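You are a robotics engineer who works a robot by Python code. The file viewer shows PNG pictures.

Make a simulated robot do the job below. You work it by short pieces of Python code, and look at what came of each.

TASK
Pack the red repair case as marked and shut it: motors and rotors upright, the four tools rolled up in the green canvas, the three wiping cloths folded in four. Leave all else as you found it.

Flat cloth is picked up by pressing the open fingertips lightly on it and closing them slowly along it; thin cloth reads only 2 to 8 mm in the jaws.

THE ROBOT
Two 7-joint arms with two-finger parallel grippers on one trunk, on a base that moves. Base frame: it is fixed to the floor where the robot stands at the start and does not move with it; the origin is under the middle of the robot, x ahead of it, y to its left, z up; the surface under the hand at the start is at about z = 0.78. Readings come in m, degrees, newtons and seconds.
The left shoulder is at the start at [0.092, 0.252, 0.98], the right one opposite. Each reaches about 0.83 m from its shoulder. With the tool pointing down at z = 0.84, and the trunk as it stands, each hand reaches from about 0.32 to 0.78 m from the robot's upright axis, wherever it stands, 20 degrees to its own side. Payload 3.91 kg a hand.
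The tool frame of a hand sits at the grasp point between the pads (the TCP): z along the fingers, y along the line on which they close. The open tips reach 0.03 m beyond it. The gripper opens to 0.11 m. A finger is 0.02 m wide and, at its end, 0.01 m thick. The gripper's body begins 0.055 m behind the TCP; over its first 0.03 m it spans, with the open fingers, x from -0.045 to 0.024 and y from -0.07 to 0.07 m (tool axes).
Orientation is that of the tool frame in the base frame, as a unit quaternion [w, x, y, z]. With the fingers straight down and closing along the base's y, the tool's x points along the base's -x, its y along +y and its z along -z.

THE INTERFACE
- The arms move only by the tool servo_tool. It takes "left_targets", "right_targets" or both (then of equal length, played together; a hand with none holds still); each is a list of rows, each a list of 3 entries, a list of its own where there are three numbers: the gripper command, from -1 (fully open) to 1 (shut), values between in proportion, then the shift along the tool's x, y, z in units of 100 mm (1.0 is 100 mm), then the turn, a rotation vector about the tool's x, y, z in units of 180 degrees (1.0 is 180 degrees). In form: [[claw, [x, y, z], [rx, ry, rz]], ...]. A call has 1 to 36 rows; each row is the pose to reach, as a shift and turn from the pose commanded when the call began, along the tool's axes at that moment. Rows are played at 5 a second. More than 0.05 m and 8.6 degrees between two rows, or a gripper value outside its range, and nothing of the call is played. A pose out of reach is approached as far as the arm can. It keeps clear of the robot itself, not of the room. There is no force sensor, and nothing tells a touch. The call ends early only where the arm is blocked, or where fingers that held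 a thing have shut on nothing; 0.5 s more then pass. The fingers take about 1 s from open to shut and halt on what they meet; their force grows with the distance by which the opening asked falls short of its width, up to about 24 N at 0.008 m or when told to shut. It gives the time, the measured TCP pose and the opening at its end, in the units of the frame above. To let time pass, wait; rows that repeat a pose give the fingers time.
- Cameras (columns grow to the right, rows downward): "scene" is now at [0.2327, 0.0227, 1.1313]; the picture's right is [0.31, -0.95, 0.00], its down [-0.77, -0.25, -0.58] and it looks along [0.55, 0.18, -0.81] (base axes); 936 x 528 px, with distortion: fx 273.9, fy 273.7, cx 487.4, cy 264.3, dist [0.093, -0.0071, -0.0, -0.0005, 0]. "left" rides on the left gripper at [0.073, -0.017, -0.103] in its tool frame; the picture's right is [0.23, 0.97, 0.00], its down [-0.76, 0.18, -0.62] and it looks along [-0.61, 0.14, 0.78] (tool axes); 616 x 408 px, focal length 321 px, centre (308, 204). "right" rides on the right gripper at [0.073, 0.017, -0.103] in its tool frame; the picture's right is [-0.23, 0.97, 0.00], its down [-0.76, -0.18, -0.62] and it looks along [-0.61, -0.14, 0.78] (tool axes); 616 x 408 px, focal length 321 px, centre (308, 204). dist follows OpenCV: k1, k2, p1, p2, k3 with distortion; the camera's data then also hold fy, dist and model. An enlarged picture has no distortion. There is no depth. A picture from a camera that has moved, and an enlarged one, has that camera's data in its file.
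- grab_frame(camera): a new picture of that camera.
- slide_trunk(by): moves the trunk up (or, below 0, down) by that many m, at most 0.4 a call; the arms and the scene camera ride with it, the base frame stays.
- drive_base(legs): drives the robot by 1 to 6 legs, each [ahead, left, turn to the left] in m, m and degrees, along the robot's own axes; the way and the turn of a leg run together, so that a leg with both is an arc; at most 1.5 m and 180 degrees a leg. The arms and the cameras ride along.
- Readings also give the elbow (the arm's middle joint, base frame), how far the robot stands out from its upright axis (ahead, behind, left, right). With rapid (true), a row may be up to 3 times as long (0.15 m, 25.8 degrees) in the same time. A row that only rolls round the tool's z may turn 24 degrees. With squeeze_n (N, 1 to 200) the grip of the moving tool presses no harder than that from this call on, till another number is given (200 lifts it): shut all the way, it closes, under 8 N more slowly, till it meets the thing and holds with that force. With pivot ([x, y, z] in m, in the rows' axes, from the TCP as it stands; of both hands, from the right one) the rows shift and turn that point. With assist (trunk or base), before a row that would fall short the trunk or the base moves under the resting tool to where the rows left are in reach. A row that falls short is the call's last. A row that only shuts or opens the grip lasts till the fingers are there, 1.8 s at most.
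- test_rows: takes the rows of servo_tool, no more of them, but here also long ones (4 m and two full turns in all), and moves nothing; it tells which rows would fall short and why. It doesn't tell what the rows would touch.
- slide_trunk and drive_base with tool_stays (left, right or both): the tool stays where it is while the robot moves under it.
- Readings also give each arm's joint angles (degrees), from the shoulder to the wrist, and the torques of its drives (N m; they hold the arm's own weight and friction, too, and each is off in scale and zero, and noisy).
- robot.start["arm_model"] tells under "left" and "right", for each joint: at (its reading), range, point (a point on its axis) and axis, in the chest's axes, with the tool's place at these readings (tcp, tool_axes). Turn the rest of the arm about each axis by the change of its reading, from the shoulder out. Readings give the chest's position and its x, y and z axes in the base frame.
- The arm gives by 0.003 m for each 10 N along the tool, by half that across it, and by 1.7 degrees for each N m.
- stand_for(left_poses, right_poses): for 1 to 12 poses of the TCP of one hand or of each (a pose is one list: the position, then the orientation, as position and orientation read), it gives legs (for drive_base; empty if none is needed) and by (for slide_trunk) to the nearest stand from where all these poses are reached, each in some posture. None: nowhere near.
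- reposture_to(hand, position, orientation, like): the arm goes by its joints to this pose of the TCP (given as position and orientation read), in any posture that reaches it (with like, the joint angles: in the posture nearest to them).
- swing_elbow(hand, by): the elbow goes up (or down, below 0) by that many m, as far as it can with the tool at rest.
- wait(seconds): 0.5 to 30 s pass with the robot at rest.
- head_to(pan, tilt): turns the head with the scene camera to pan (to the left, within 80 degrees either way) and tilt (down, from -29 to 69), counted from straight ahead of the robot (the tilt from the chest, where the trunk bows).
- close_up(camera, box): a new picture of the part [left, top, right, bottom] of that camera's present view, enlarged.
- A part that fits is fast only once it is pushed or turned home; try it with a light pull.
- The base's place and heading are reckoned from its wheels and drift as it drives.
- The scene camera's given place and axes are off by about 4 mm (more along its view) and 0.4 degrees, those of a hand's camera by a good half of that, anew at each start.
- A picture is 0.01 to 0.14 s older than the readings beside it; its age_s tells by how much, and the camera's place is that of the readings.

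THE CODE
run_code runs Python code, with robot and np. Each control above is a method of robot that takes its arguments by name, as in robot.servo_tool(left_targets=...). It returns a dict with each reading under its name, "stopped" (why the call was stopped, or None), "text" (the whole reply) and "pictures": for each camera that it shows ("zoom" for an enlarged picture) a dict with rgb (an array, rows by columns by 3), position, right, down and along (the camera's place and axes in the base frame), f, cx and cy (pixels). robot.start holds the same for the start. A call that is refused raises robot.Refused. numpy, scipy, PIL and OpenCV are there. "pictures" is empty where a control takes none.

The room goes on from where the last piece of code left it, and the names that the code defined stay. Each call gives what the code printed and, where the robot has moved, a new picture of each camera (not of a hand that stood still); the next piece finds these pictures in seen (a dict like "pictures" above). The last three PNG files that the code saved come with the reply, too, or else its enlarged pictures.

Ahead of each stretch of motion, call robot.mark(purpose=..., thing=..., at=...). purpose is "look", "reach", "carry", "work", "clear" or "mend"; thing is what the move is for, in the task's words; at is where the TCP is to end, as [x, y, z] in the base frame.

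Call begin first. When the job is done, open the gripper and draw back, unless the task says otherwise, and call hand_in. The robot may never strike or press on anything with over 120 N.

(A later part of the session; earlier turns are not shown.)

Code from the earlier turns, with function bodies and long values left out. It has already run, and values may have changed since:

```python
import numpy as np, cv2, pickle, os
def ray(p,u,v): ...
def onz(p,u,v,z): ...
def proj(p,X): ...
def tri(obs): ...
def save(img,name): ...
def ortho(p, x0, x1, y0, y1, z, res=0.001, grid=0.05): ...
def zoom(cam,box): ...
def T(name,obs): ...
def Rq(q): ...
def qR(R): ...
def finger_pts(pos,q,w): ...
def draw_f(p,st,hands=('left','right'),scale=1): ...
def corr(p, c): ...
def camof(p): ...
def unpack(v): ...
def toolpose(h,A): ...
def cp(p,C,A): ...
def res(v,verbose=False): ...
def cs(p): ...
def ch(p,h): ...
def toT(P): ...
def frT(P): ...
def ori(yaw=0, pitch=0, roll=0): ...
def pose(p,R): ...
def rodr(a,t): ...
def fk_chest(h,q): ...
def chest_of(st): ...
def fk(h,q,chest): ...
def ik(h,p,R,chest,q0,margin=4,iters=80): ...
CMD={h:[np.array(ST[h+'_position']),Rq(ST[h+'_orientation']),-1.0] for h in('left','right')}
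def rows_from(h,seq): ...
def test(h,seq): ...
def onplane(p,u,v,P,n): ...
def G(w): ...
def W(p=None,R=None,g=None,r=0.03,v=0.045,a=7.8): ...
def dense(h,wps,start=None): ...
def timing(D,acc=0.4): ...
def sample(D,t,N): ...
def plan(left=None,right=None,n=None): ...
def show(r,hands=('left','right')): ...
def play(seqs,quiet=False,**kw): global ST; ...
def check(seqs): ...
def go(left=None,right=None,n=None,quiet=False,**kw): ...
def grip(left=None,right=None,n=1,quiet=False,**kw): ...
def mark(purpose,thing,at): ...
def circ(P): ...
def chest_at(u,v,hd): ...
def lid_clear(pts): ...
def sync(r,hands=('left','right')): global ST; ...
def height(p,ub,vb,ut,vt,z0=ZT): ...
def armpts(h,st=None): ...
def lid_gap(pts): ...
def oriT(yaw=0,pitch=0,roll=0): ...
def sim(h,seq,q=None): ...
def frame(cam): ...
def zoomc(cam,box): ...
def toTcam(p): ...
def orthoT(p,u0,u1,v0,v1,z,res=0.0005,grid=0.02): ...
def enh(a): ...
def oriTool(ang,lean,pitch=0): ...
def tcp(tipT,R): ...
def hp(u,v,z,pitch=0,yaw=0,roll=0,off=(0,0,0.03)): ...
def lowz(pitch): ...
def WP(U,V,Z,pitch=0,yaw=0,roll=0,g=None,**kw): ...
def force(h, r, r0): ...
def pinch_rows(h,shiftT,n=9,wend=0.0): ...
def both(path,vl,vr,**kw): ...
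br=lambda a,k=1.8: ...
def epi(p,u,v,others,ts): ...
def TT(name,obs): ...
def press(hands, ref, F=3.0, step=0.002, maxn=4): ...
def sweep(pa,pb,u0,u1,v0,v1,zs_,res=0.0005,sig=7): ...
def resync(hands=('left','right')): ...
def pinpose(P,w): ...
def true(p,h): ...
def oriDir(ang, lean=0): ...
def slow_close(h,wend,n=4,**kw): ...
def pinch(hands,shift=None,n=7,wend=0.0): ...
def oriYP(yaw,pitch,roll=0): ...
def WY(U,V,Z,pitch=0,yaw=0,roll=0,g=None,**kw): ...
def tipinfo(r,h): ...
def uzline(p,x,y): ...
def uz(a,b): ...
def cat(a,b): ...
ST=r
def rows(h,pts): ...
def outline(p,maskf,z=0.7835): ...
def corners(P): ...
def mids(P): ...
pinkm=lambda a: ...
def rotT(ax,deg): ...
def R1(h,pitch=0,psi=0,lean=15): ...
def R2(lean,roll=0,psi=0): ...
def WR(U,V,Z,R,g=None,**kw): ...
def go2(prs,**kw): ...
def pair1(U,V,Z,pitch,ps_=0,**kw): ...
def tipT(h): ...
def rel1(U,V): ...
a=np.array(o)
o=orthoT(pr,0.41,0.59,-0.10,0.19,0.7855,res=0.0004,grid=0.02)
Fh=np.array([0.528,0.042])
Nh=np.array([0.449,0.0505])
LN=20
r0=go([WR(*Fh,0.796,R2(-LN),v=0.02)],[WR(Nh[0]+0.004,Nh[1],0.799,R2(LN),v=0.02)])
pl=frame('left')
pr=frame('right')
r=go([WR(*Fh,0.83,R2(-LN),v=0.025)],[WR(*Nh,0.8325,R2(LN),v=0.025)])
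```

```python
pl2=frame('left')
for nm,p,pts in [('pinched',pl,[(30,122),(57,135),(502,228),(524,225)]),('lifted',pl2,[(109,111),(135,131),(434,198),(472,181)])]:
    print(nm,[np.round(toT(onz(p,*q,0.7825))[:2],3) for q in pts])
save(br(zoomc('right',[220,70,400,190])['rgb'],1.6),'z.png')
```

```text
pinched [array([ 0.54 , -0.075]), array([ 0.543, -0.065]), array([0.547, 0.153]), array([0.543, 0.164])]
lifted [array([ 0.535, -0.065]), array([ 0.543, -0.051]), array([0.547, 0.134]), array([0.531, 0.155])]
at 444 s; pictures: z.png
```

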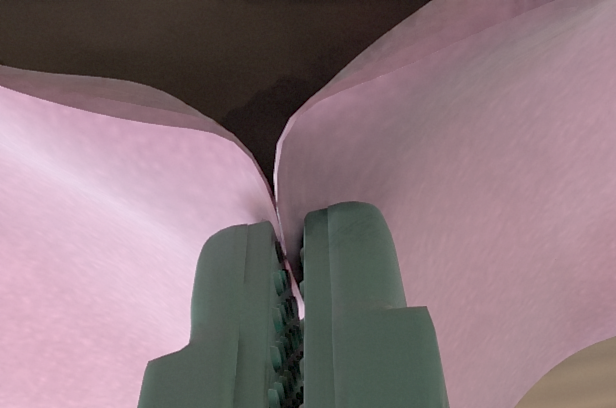

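```python
mark('mend','pink wiping cloth',frT([0.49,0.048,0.815]))
r=go([WR(*Fh,0.7865,R2(-LN),v=0.012)],[WR(*Nh,0.7888,R2(LN),v=0.012)])
pl=frame('left'); pr=frame('right'); save(cat(pl['rgb'],pr['rgb']),'a.png')
print([np.round(toT(onz(pl,*q,0.7825))[:2],3) for q in [(30,122)]])
```

```text
t 445.2 stopped: None
left pos [0.5342 0.0767 0.8152] T [0.5381 0.0417 0.8152] err mm [-0.2 -0.3  0.5] deg [-0.  -0.1 -0. ] w 0.0025 q [129.3, -5.1, -94.0, 36.7, 108.4, -104.5, 43.0] elbow [0.338, 0.245, 0.9929]
right pos [0.4346 0.0791 0.8167] T [0.4388 0.0506 0.8167] err mm [ 0.1  0.1 -0.3] deg [ 0.1 -0.1 -0.1] w 0.0027 q [144.0, 9.3, -105.4, 103.9, -96.8, 75.3, -83.7] elbow [0.3632, -0.2239, 1.0721]
[array([ 0.54 , -0.076])]
at 445 s; pictures: scene, right, left, a.png
```

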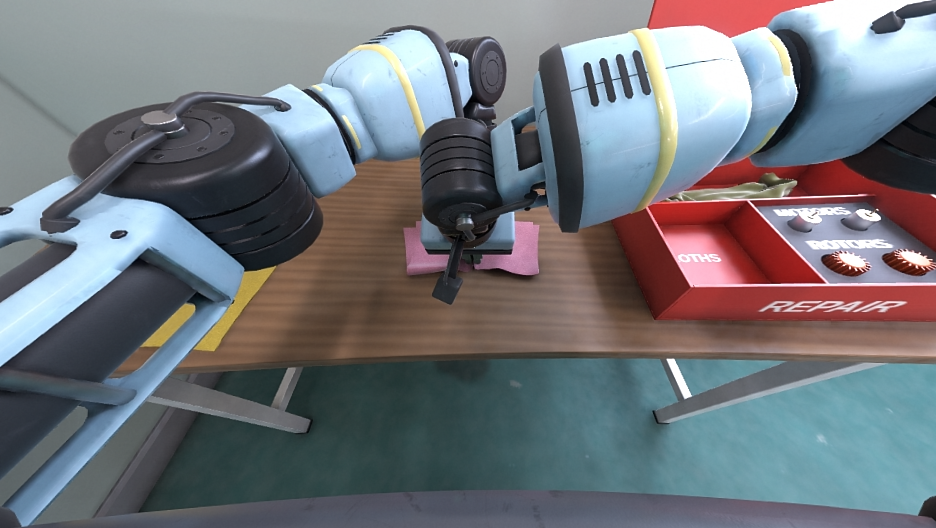

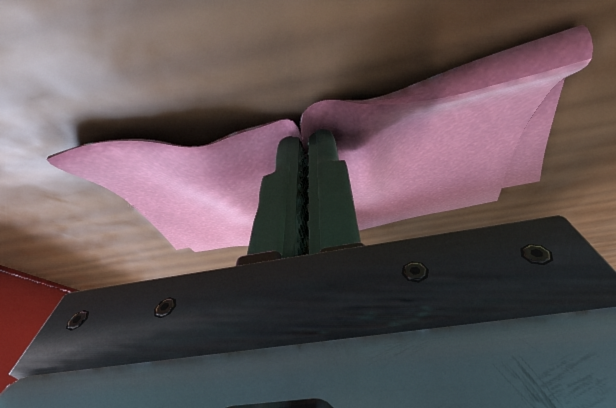

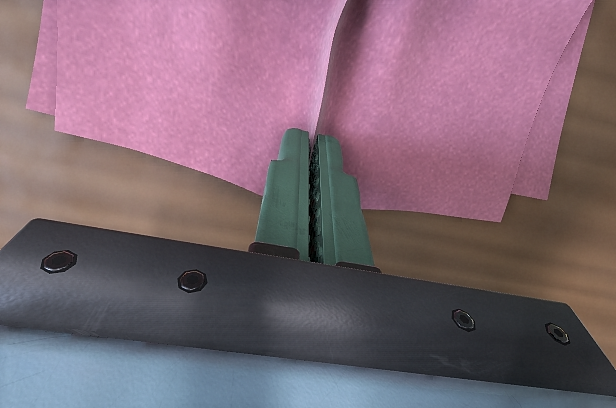

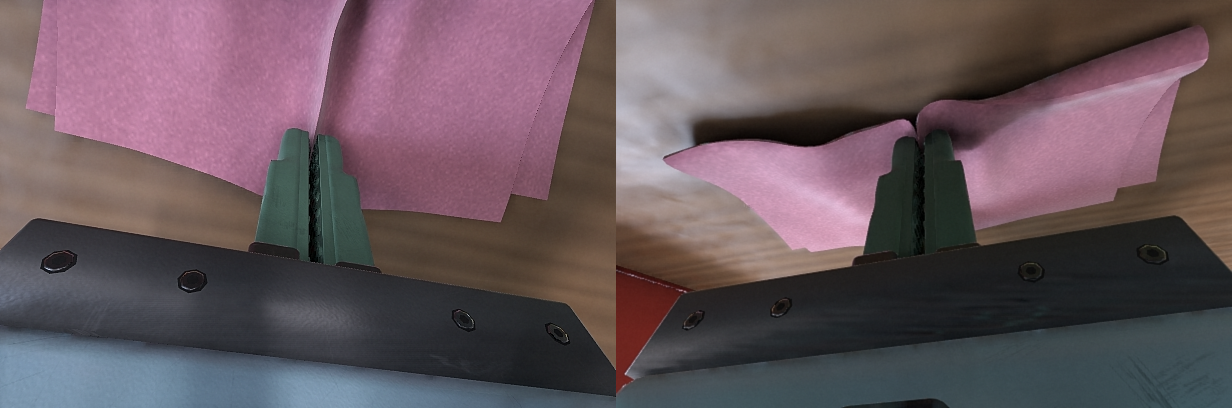

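```python
s={'left':[],'right':[]}
for i,w in enumerate([0.002,0.009,0.016,0.023,0.030,0.037,0.042]):
    dz=0.0006*(1 if i%2 else -1)
    a=WR(Fh[0]+dz,Fh[1],0.7850,R2(-LN)); b=WR(Nh[0]+dz,Nh[1],0.7872,R2(LN))
    s['left'].append((a['p'],a['R'],G(w))); s['right'].append((b['p'],b['R'],G(w)))
r=play(s,squeeze_n=200)
r=go([WR(0.52,Fh[1],0.80,R2(-24),v=0.02)],[WR(Nh[0]-0.003,Nh[1],0.797,R2(23),v=0.02)])
pl=frame('left'); pr=frame('right')
o=orthoT(pl,0.41,0.59,-0.10,0.19,0.7825,res=0.0004,grid=0.02); a=np.array(o)
o=orthoT(pr,0.41,0.59,-0.10,0.19,0.7855,res=0.0004,grid=0.02); save(cat(a,np.array(o)),'a.png')
```

```text
t 446.9 stopped: None
left pos [0.5339 0.0771 0.815 ] T [0.5378 0.0421 0.815 ] err mm [0.1 0.1 1.8] deg [-0.2 -0.1 -0.1] w 0.0412 q [129.2, -4.6, -93.7, 37.6, 108.2, -104.2, 43.3] elbow [0.3379, 0.247, 0.9931]
right pos [0.4339 0.0789 0.8158] T [0.4381 0.0504 0.8158] err mm [-0.  -0.1  0.4] deg [ 0.2 -0.  -0.2] w 0.0412 q [143.8, 9.4, -105.4, 104.0, -96.9, 75.3, -83.6] elbow [0.364, -0.225, 1.0709]
t 448.0 stopped: None
left pos [0.528  0.0767 0.8272] T [0.5319 0.0421 0.8272] err mm [-0.3  0.1 -0.2] deg [ 0.  -0.1  0.1] w 0.0416 q [129.5, -6.9, -92.6, 32.4, 109.6, -109.1, 41.6] elbow [0.336, 0.234, 0.995]
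right pos [0.4297 0.0783 0.8246] T [0.4339 0.0501 0.8246] err mm [-0.4 -0.4 -0. ] deg [ 0.2  0.2 -0.1] w 0.0416 q [145.3, 9.4, -105.4, 106.5, -98.9, 75.9, -80.7] elbow [0.361, -0.225, 1.0791]
at 448 s; pictures: scene, right, left, a.png
```

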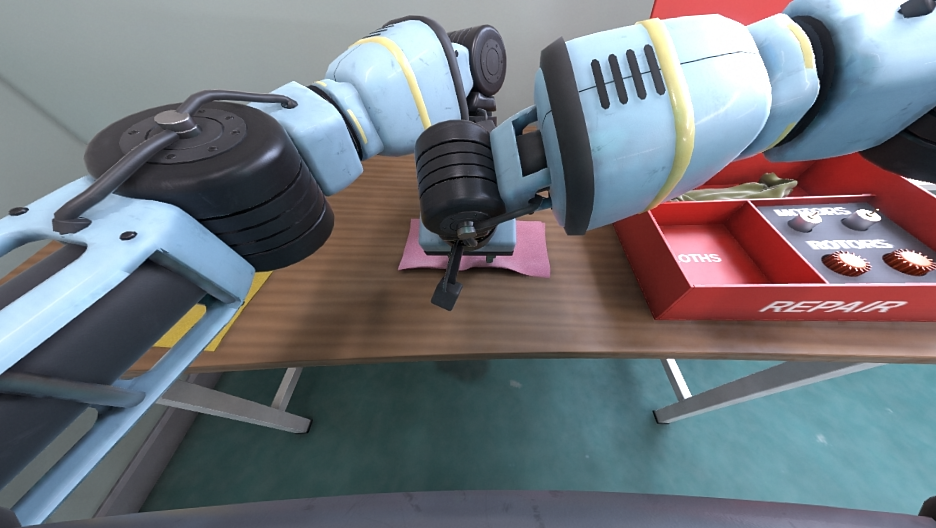

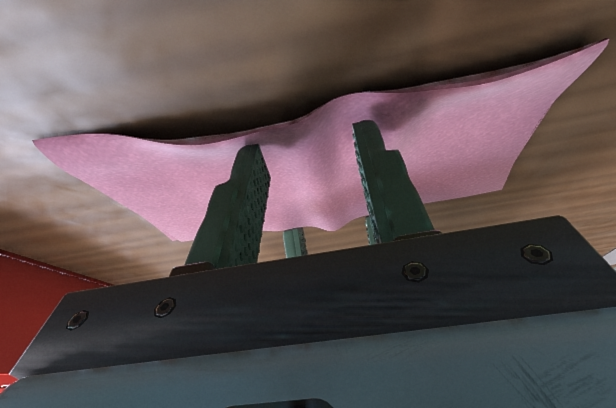

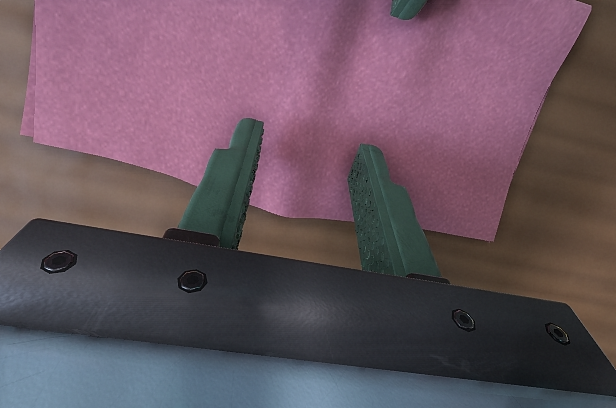

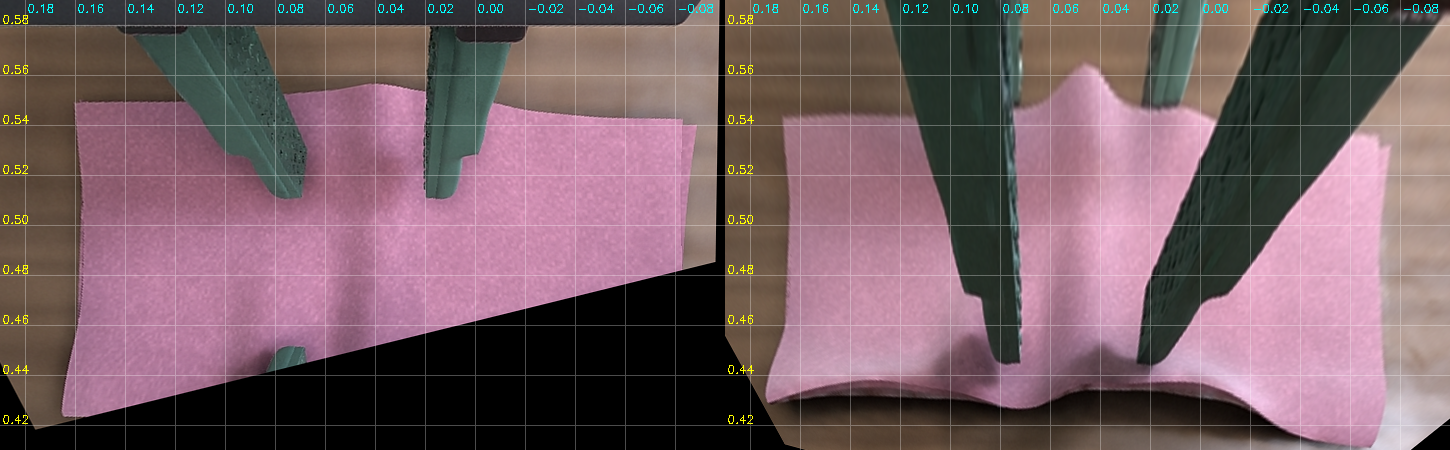

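```python
Fh=np.array([0.514,0.0385]); Nh=np.array([0.444,0.048]); LN=23
r0=ST
r=go([WR(*Fh,0.7853,R2(-LN),v=0.012)],[WR(*Nh,0.7875,R2(LN),v=0.012)],quiet=True)
for h in('left','right'): print(h,force(h,r,r0),round((r[h+'_position'][2]-CMD[h][0][2])*1000,1))
pa=frame('left')
mark('work','pink wiping cloth',frT([0.48,0.045,0.99]))
r=grip(left=1,right=1,squeeze_n=7)
pl=frame('left'); save(cat(pa['rgb'],pl['rgb']),'a.png')
```

```text
left [ 0.1 -1.1 -5.8] 1.8
right [-3.3 -1.9 -0.2] 0.6
t 451.5 stopped: None
left pos [0.5215 0.0724 0.8146] T [0.5251 0.0382 0.8146] err mm [-0.6 -0.3  1.7] deg [-0.2 -0.2  0. ] w 0.0123 q [129.4, -4.4, -95.4, 39.0, 112.0, -105.0, 44.8] elbow [0.3379, 0.2481, 0.9941]
right pos [0.4277 0.0764 0.8156] T [0.4318 0.0483 0.8156] err mm [-0.5  0.3  0.5] deg [ 0.2 -0.2 -0.2] w 0.0038 q [144.4, 9.4, -106.2, 107.3, -100.6, 75.4, -79.5] elbow [0.3621, -0.226, 1.0751]
at 452 s; pictures: scene, right, left, a.png
```

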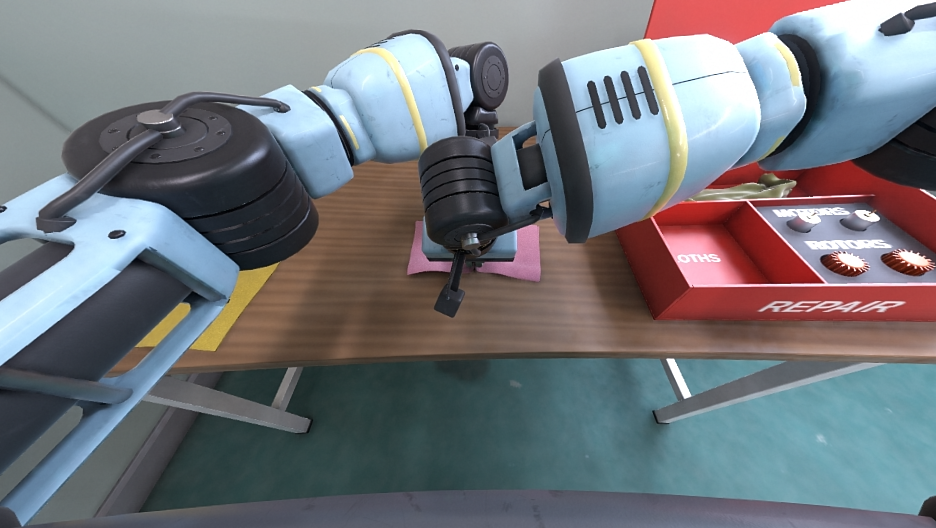

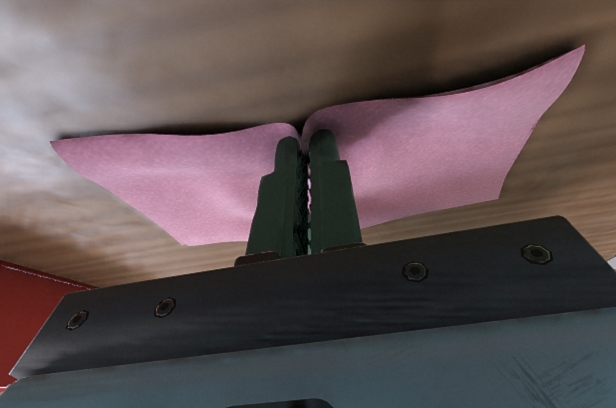

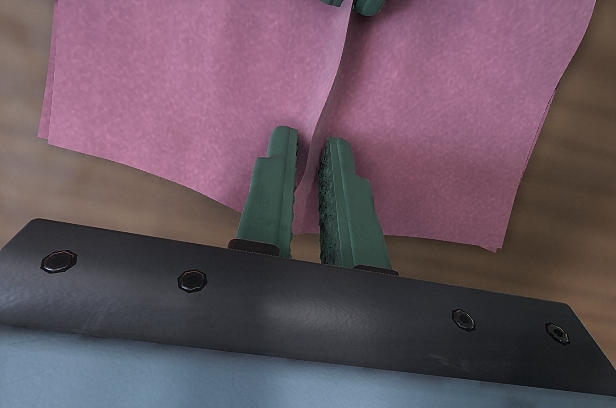

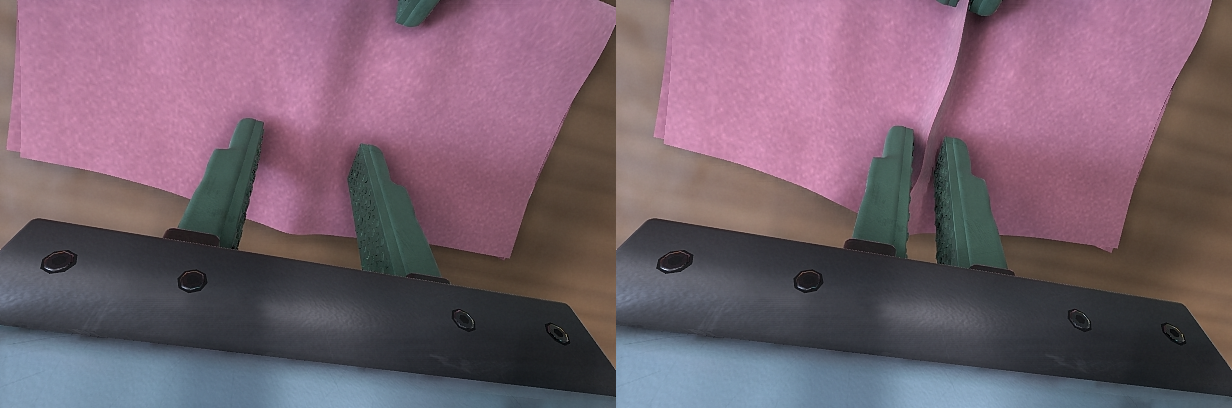

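```python
r=grip(left=1,right=1,squeeze_n=12)
c2=(Fh+Nh)/2; h2=(Fh-Nh)/2
def pair2(U,V,Z,roll=0,**kw): return WR(U+h2[0],V+h2[1],Z-0.0022,R2(-LN,roll),**kw),WR(U-h2[0],V-h2[1],Z,R2(LN,roll),**kw)
r=go2([pair2(*c2,0.88,v=0.03),pair2(c2[0]-0.02,c2[1],0.95,v=0.035),pair2(0.435,c2[1],1.005,v=0.035)])
z1=zoomc('scene',[330,100,630,330]); save(z1['rgb'],'z1.png')
```

```text
t 452.8 stopped: None
left pos [0.5218 0.0723 0.8145] T [0.5254 0.0381 0.8145] err mm [-0.3 -0.4  1.6] deg [-0.  -0.2  0.1] w 0.0032 q [129.3, -4.6, -95.4, 38.6, 111.9, -105.2, 44.7] elbow [0.338, 0.2471, 0.9941]
right pos [0.4282 0.0761 0.8157] T [0.4323 0.048  0.8157] err mm [-0.   0.   0.6] deg [ 0.2  0.2 -0.2] w 0.0044 q [144.3, 9.5, -106.1, 107.0, -100.2, 75.4, -79.9] elbow [0.363, -0.2258, 1.0738]
t 455.6 stopped: None
left pos [0.4779 0.0695 1.0296] T [0.4814 0.0382 1.0296] err mm [-0.3 -0.3 -0.8] deg [ 0.2 -0.   0.1] w 0.0032 q [158.6, -7.2, -117.7, 37.7, 149.1, -115.1, 44.4] elbow [0.2949, 0.2331, 1.142]
right pos [0.3842 0.0733 1.0326] T [0.3882 0.0481 1.0326] err mm [-0.1  0.1 -0. ] deg [0.  0.  0.1] w 0.0044 q [151.7, 9.8, -75.8, 100.6, -85.3, 103.9, -88.1] elbow [0.3409, -0.2291, 1.129]
at 456 s; pictures: scene, right, left, z1.png
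```

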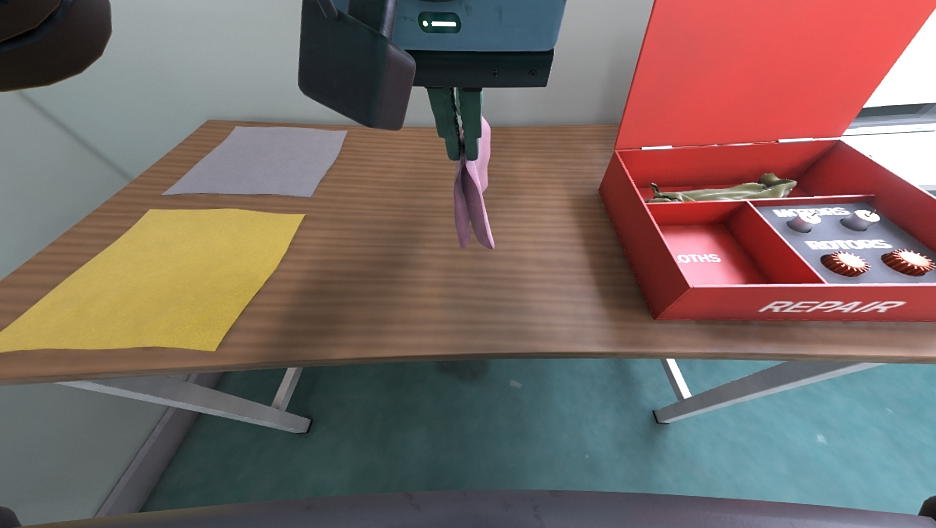

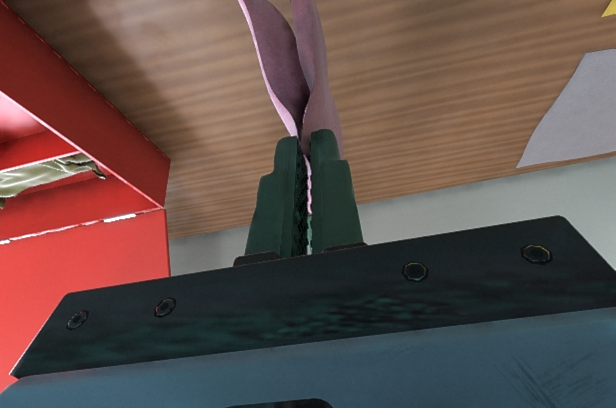

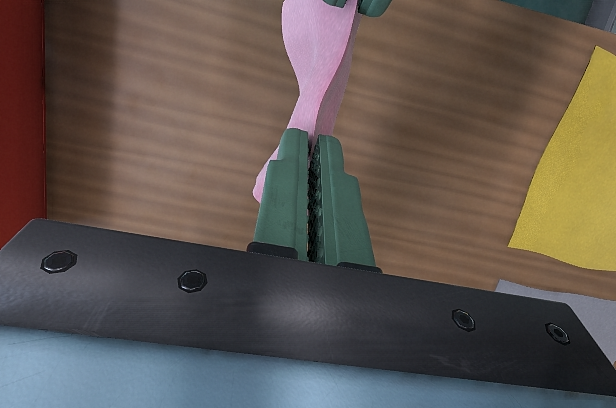

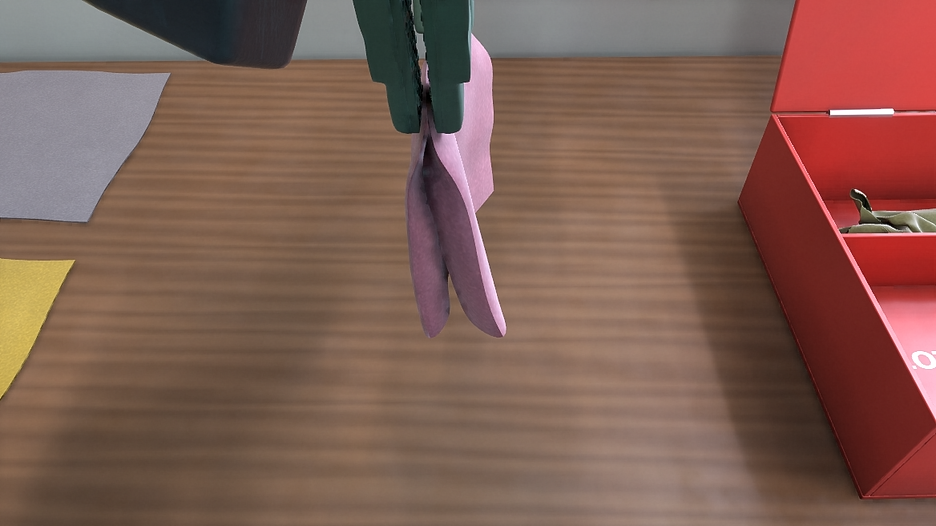

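```python
for dv,du in [(0.30,0.0),(0.32,0.0),(0.32,0.02)]:
    prs=[pair2(0.44-du,-0.245+dv,0.95),pair2(0.44-du,-0.25+dv,0.90),pair2(0.44-du,-0.355+dv,0.81),pair2(0.44-du,-0.365+dv,0.87)]
    s=plan([p[0] for p in prs],[p[1] for p in prs]); t=check(s); print(dv,du,t[:250])
    if 'fall short' not in t: break
mark('carry','pink wiping cloth',frT([0.44,-0.355,0.84]))
r=robot.drive_base(legs=[[du,-dv,0]]); sync(r); print(r['stopped'],r['t'],r['robot x, y, heading'])
print(tipinfo(r,'left'),tipinfo(r,'right'))
ps=frame('scene'); o=orthoT(ps,0.31,0.66,-0.60,-0.18,0.8695,res=0.0005); save(br(np.array(o),1.3),'o.png')
```

```text
0.3 0.0 left hand would fall short: row 6, 7, 8, 9 (row 6: the arm would meet the robot's body; short by 0.025 m and 0.0 degrees; no clear posture reaches the last pose from here; it does with the base 0.071 m ahead and -0.071 to the left; it does with the t
0.32 0.0 left hand would fall short: row 7, 8, 9 (row 7: the arm would meet the robot's body; short by 0.027 m and 0.0 degrees; no clear posture reaches the last pose from here; it does with the base 0.0 m ahead and -0.1 to the left; it does with the tool tur
0.32 0.02 left hand would fall short: row 7, 9 (row 7: the arm would meet the robot's body; short by 0.01 m and 0.0 degrees; the last pose is in reach with the trunk moved by 0.05 m; with assist the robot looks for a place from which the rows are in reach)
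None 461.3 [-0.0236, -0.2912, 4.1]
(0.493 -0.277 1.002) p -23 y   0 w0.0032 (0.423 -0.268 1.004) p  23 y   0 w0.0044
at 462 s; pictures: scene, right, left, o.png
```

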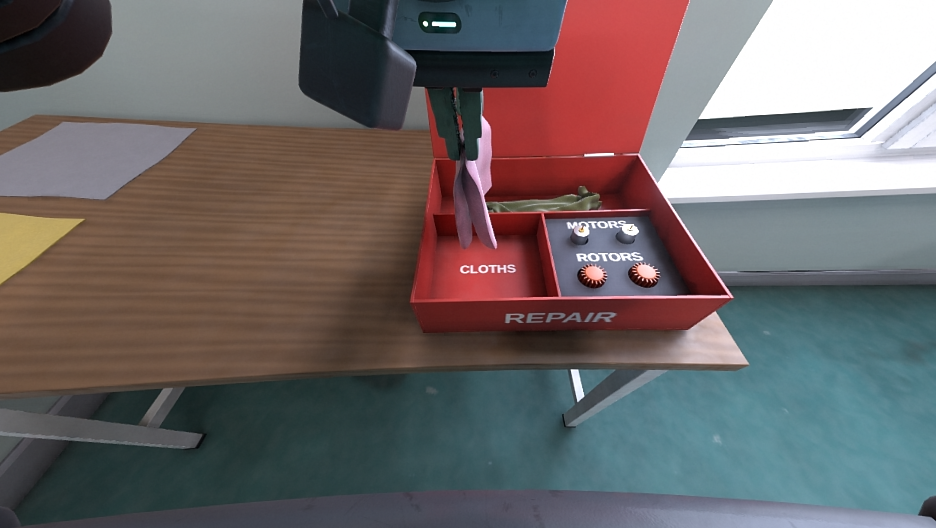

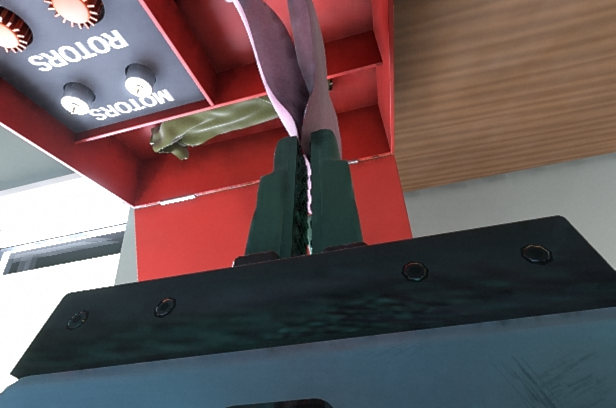

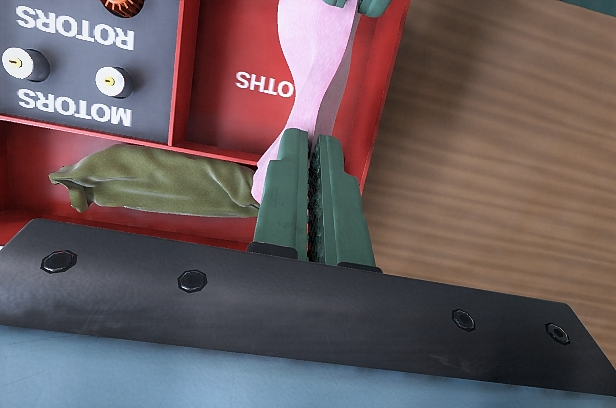

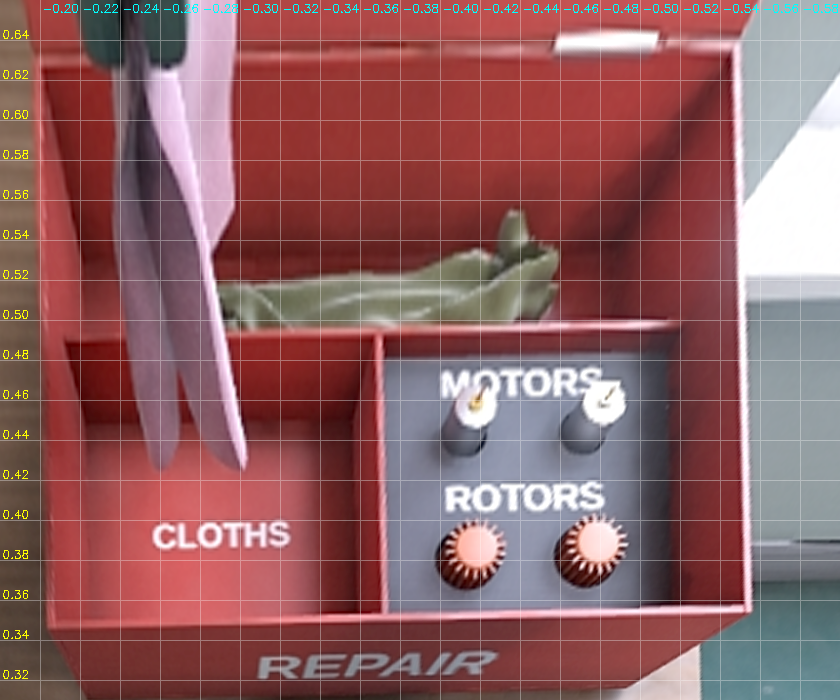

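```python
resync()
cl,cr=tipT('left'),tipT('right'); print(cl,cr); h2=(cl-cr)[:2]/2
def test2(prs):
    s=plan([p[0] for p in prs],[p[1] for p in prs]); return check(s)[:330]
U0=0.445
print('right',test2([pair2(U0,-0.24,0.96),pair2(U0,-0.245,0.90),pair2(U0,-0.35,0.81),pair2(U0,-0.36,0.87)]))
print('left',test2([pair2(U0,-0.345,0.96),pair2(U0,-0.342,0.90),pair2(U0,-0.24,0.81),pair2(U0,-0.235,0.87)]))
print('right w roll',test2([pair2(U0,-0.24,0.96),pair2(U0,-0.245,0.90),pair2(U0,-0.35,0.81,-8),pair2(U0,-0.36,0.87,-8)]))
pl=frame('left'); pr=frame('right')
print('L cam: divider',[np.round(toT(onz(true(pl,'left'),*q,0.837)),3) for q in [(172,142),(240,157),(186,30)]],'wall',[np.round(toT(onz(true(pl,'left'),*q,0.8695)),3) for q in [(408,10),(366,185)]])
```

```text
[ 0.4927 -0.2774  1.0017] [ 0.4227 -0.2675  1.0045]
right left hand would fall short: row 7, 9 (row 7: the arm would meet the robot's body; short by 0.009 m and 0.0 degrees; the last pose is in reach with the trunk moved by 0.05 m; with assist the robot looks for a place from which the rows are in reach)
left left hand would fall short: row 3, 4 (row 3: the arm would meet the robot's body; short by 0.028 m and 0.0 degrees; another posture of the arm reaches the last pose; with assist the robot looks for a place from which the rows are in reach)
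right w roll every row is in reach
L cam: divider [array([ 0.527, -0.378,  0.837]), array([ 0.528, -0.316,  0.837]), array([ 0.431, -0.377,  0.837])] wall [array([ 0.382, -0.203,  0.87 ]), array([ 0.525, -0.198,  0.87 ])]
at 462 s; pictures: scene
```

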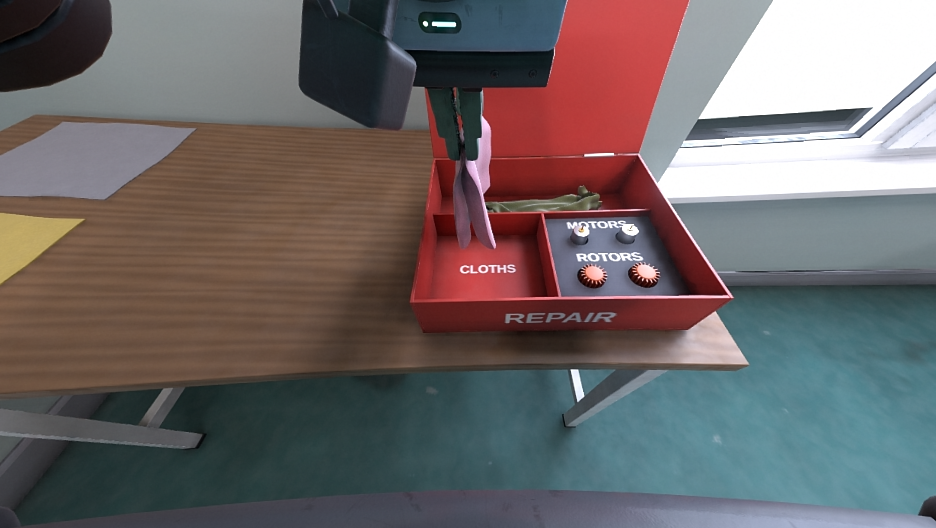

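```python
prs=[pair2(U0,-0.236,0.955,v=0.03),pair2(U0,-0.238,0.905,v=0.025,r=0.015),pair2(U0,-0.29,0.845,-1,v=0.02),pair2(U0,-0.335,0.812,-3,v=0.02)]
print(test2(prs+[pair2(U0,-0.345,0.815,-4),pair2(U0,-0.345,0.87,-4)]))
r=go2(prs[:2])
pl=frame('left'); pr=frame('right'); save(cat(pl['rgb'],pr['rgb']),'a.png')
z1=zoomc('scene',[400,170,620,340]); save(z1['rgb'],'z1.png')
```

```text
every row is in reach
t 463.4 stopped: None
left pos [ 0.5059 -0.2101  0.9306] T [ 0.4911 -0.2427  0.9306] err mm [-0.6  0.3  0.2] deg [ 0.2 -0.   0.2] w 0.0032 q [152.4, 7.2, -112.4, 65.0, 138.9, -99.7, 51.9] elbow [0.3521, 0.003, 1.1161]
right pos [ 0.4125 -0.2067  0.9322] T [ 0.3981 -0.2332  0.9322] err mm [-0.1 -0.1 -0.4] deg [0.2 0.  0. ] w 0.0044 q [144.2, 5.2, -83.7, 106.8, -93.6, 97.2, -78.4] elbow [0.4019, -0.5131, 1.085]
at 464 s; pictures: scene, right, left, a.png, z1.png
```

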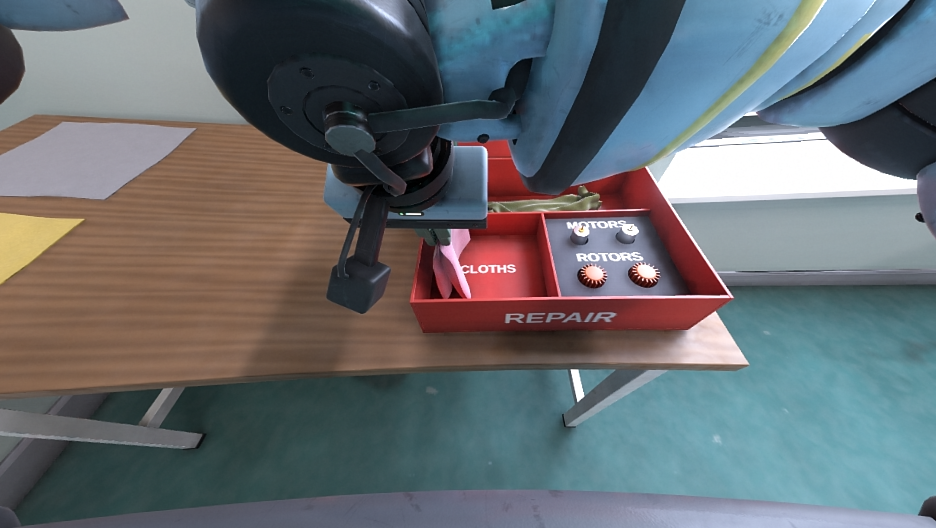

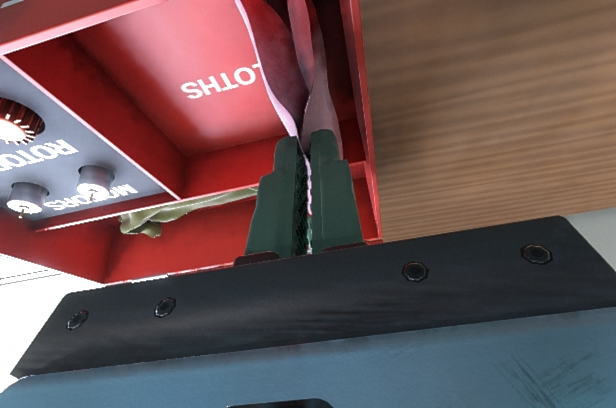

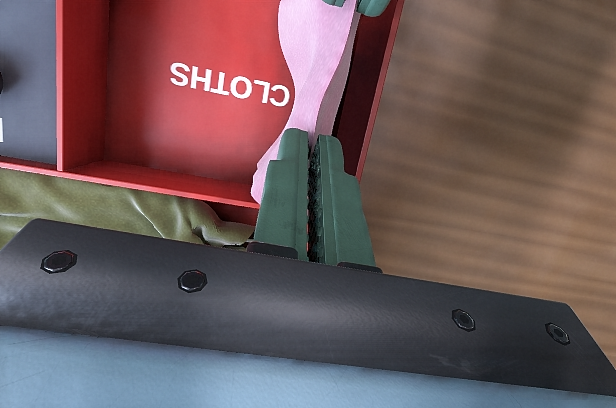

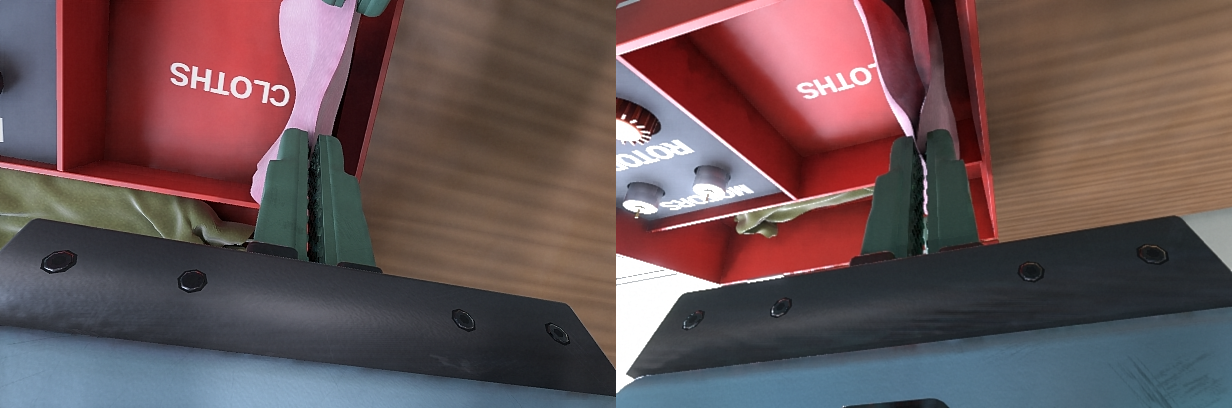

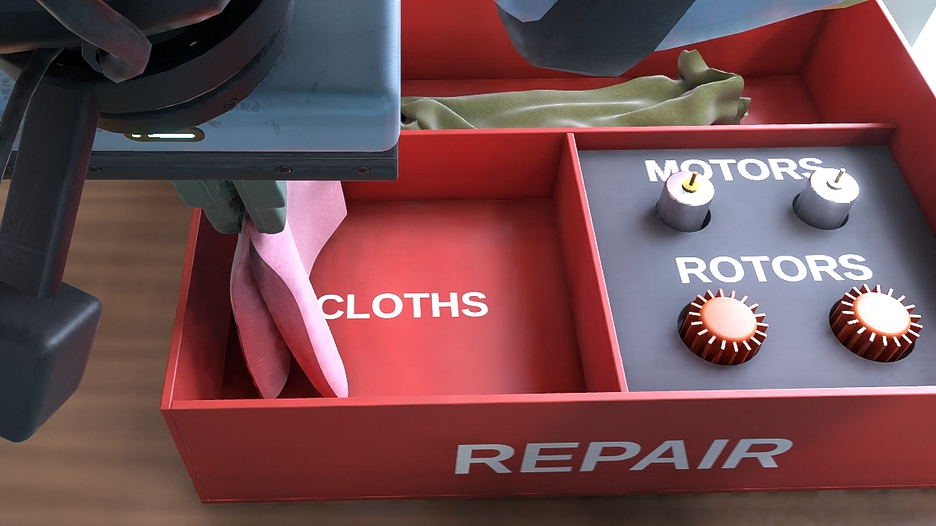

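```python
prs=[pair2(U0,-0.225,0.895,v=0.015,r=0.002),pair2(U0,-0.262,0.88,-1,v=0.015),pair2(U0,-0.305,0.848,-2,v=0.015),pair2(U0,-0.34,0.812,-4,v=0.015)]
r0=ST
r=go2(prs)
for h in('left','right'): print(h,force(h,r,r0))
z1=zoomc('scene',[400,170,620,340]); save(z1['rgb'],'z1.png')
```

```text
t 466.6 stopped: None
left pos [ 0.5119 -0.3109  0.8378] T [ 0.4905 -0.3436  0.8378] err mm [-1.1 -0.7  0.5] deg [-0.1  0.1 -0.3] w 0.0032 q [141.2, -6.3, -112.5, 54.1, 137.0, -90.6, 51.8] elbow [0.3719, -0.074, 1.0529]
right pos [ 0.4193 -0.3061  0.8398] T [ 0.3984 -0.3328  0.8398] err mm [0.1 0.3 0.3] deg [ 0.1 -0.1  0. ] w 0.0044 q [136.6, 20.3, -93.1, 124.4, -103.7, 94.4, -76.8] elbow [0.4081, -0.5999, 1.036]
left [ 0.4  0.5 -1.8]
right [-7.   3.4 -1.4]
at 467 s; pictures: scene, right, left, z1.png
```

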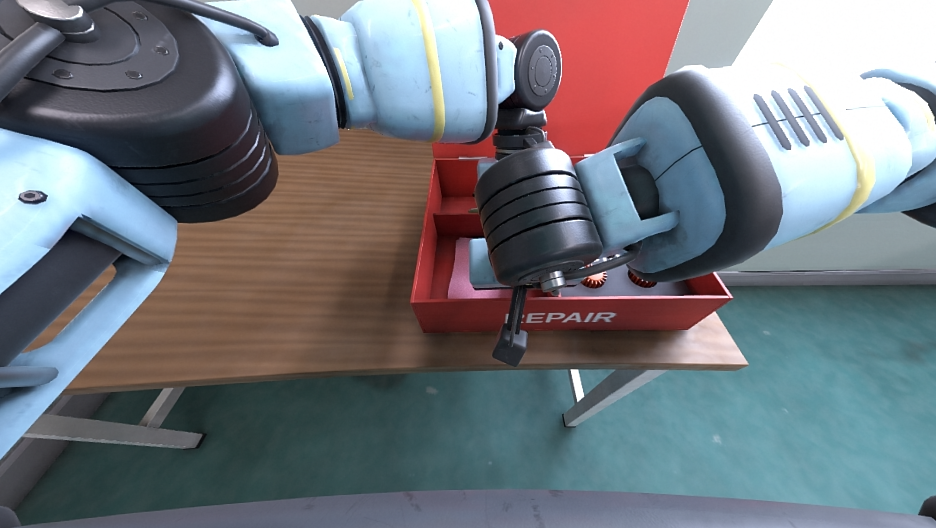

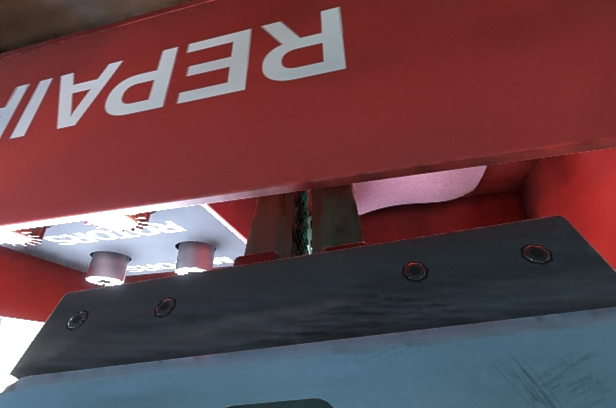

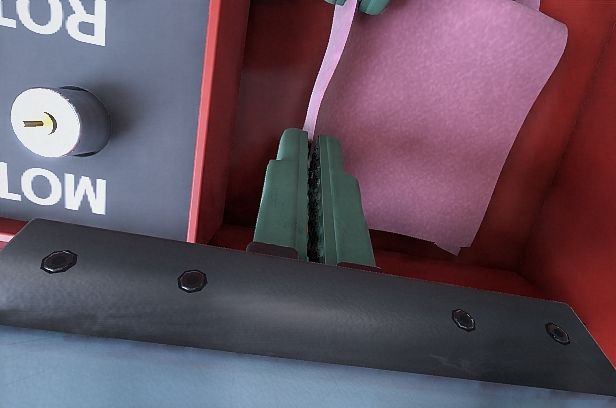

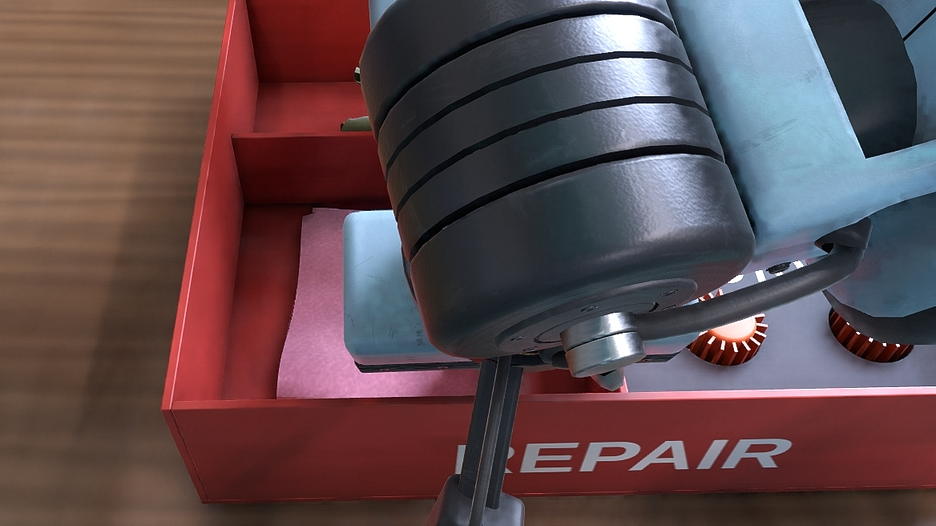

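```python
mark('clear','pink wiping cloth',frT([0.445,-0.29,0.97]))
a=pair2(U0,-0.348,0.811,-4,g=G(0.016),v=0.004,r=0.001); b=pair2(U0,-0.348,0.86,-5,v=0.03); c=pair2(U0,-0.335,0.90,-4)
Lw=[a[0],b[0],c[0],WR(0.50,-0.19,0.95,rotT('z',-45)*R2(-5))]
Rw=[a[1],b[1],c[1],WR(0.44,-0.42,0.95,rotT('z',-45)*R2(12))]
r=go(Lw,Rw,squeeze_n=200)
z1=zoomc('scene',[400,190,620,314]); save(br(z1['rgb'],1.2),'z1.png')
```

```text
t 469.5 stopped: None
left pos [ 0.5135 -0.1587  0.98  ] T [ 0.5021 -0.1919  0.98  ] err mm [0.2 0.  0.1] deg [-0.3  0.1 -0.1] w 0.0161 q [158.9, 18.0, -105.9, 79.5, 122.0, -95.9, 12.0] elbow [0.322, 0.0619, 1.148]
right pos [ 0.4617 -0.3868  0.9794] T [ 0.4355 -0.4161  0.9794] err mm [-0.1 -0.5  0.1] deg [ 0.   0.1 -0.2] w 0.0158 q [148.0, 30.0, -83.0, 106.9, -76.9, 107.7, -56.7] elbow [0.376, -0.6561, 1.0951]
at 469 s; pictures: scene, right, left, z1.png
```

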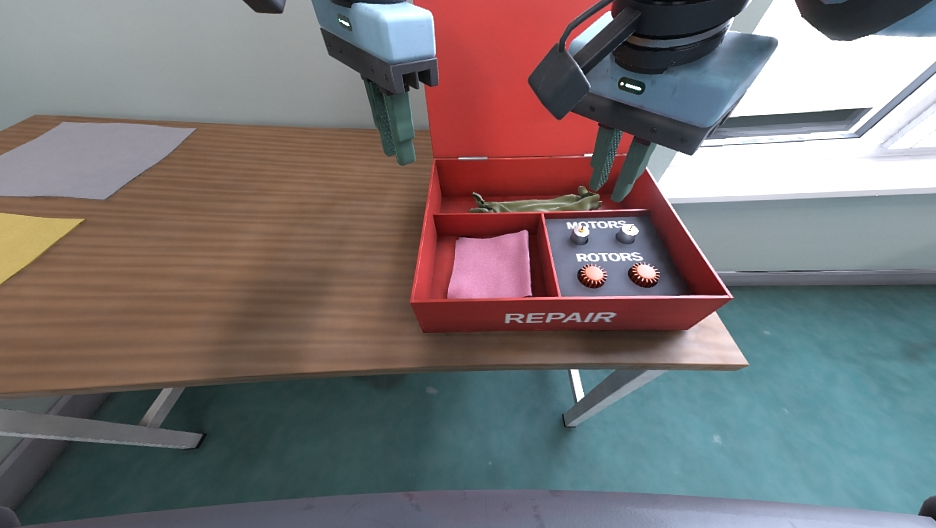

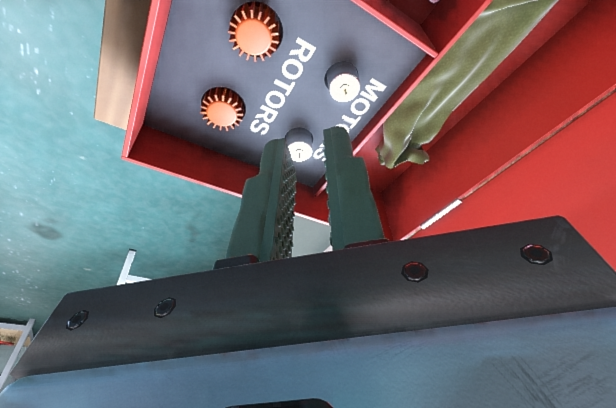

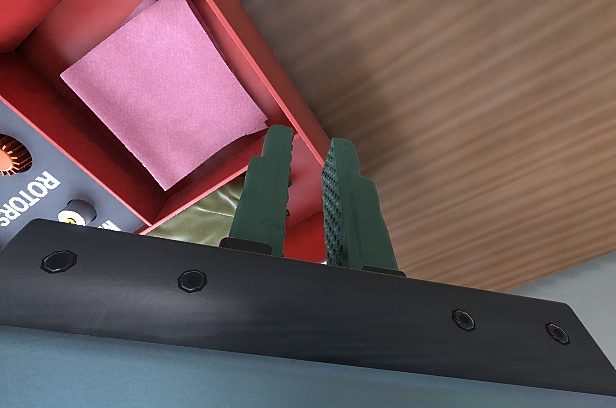

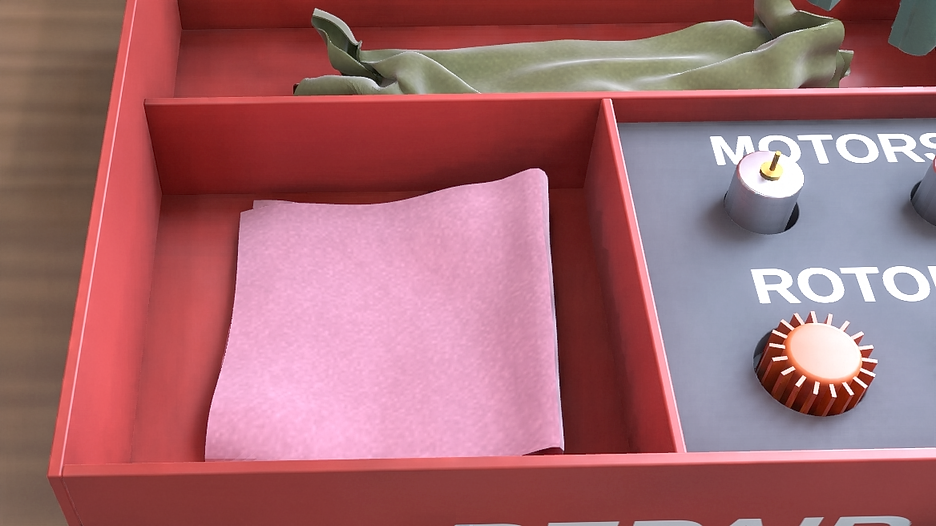

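```python
mark('reach','yellow wiping cloth',frT([0.445,0.475,0.82]))
r=robot.drive_base(legs=[[-0.02,0.72,0]]); sync(r); print(r['stopped'],r['t'],r['robot x, y, heading'])
print(tipinfo(r,'left'),tipinfo(r,'right'))
```

```text
None 476.0 [-0.095, 0.4181, 4.1]
(0.475 0.521 0.950) p  -4 y -45 w0.0161 (0.415 0.291 0.950) p   9 y -45 w0.0158
at 476 s; pictures: scene, right, left
```

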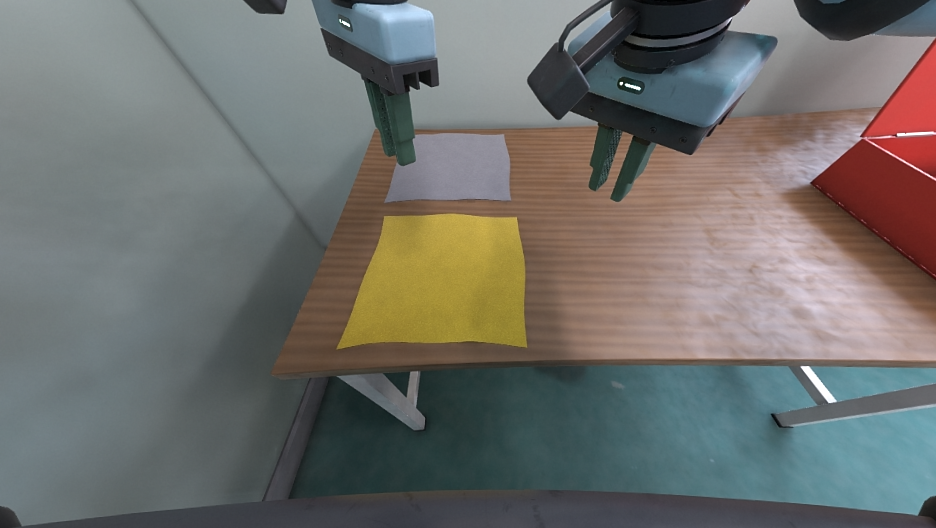

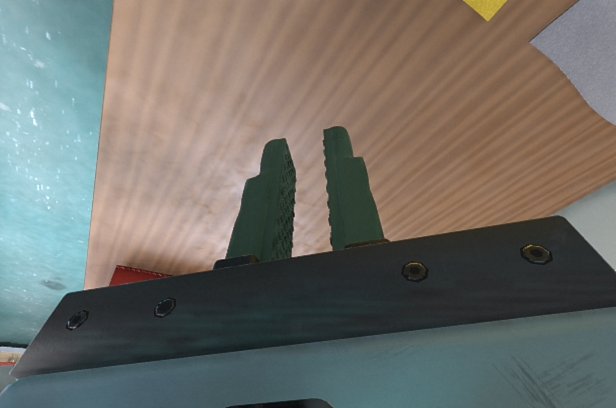

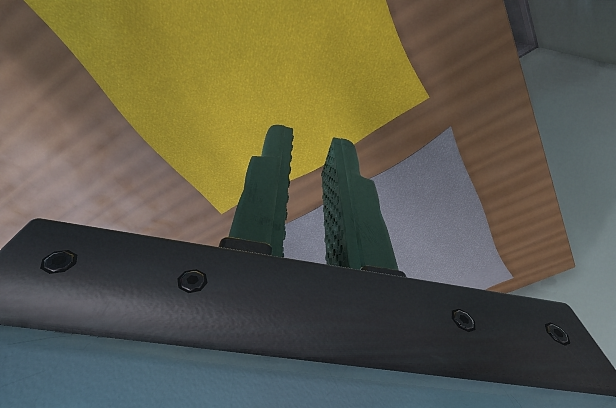

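```python
resync()
z1=zoomc('scene',[300,200,580,360]); 
o=orthoT(z1,0.29,0.60,0.32,0.63,0.7835,res=0.0004); save(np.array(o),'o.png')
yelm=lambda a:(a[...,1]>a[...,2]+65)&(a[...,1]>0.72*a[...,0])
P=outline(z1,yelm); C,M=mids(P)
ang=np.degrees(np.arctan2(*(M['L']-M['R'])[::-1]))-90; print(ang)
```

```text
L len 0.2484 mid [0.4279 0.6113] dir -0.8
R len 0.2495 mid [0.4268 0.3605] dir -0.9
N len 0.2456 mid [0.3087 0.492 ] dir -90.3
F len 0.2461 mid [0.5611 0.4882] dir -90.1
{'NL': array([0.3037, 0.6148]), 'NR': array([0.3022, 0.3692]), 'FL': array([0.5521, 0.6113]), 'FR': array([0.5517, 0.3652])}
-0.2512956672089359
at 476 s; pictures: o.png
```

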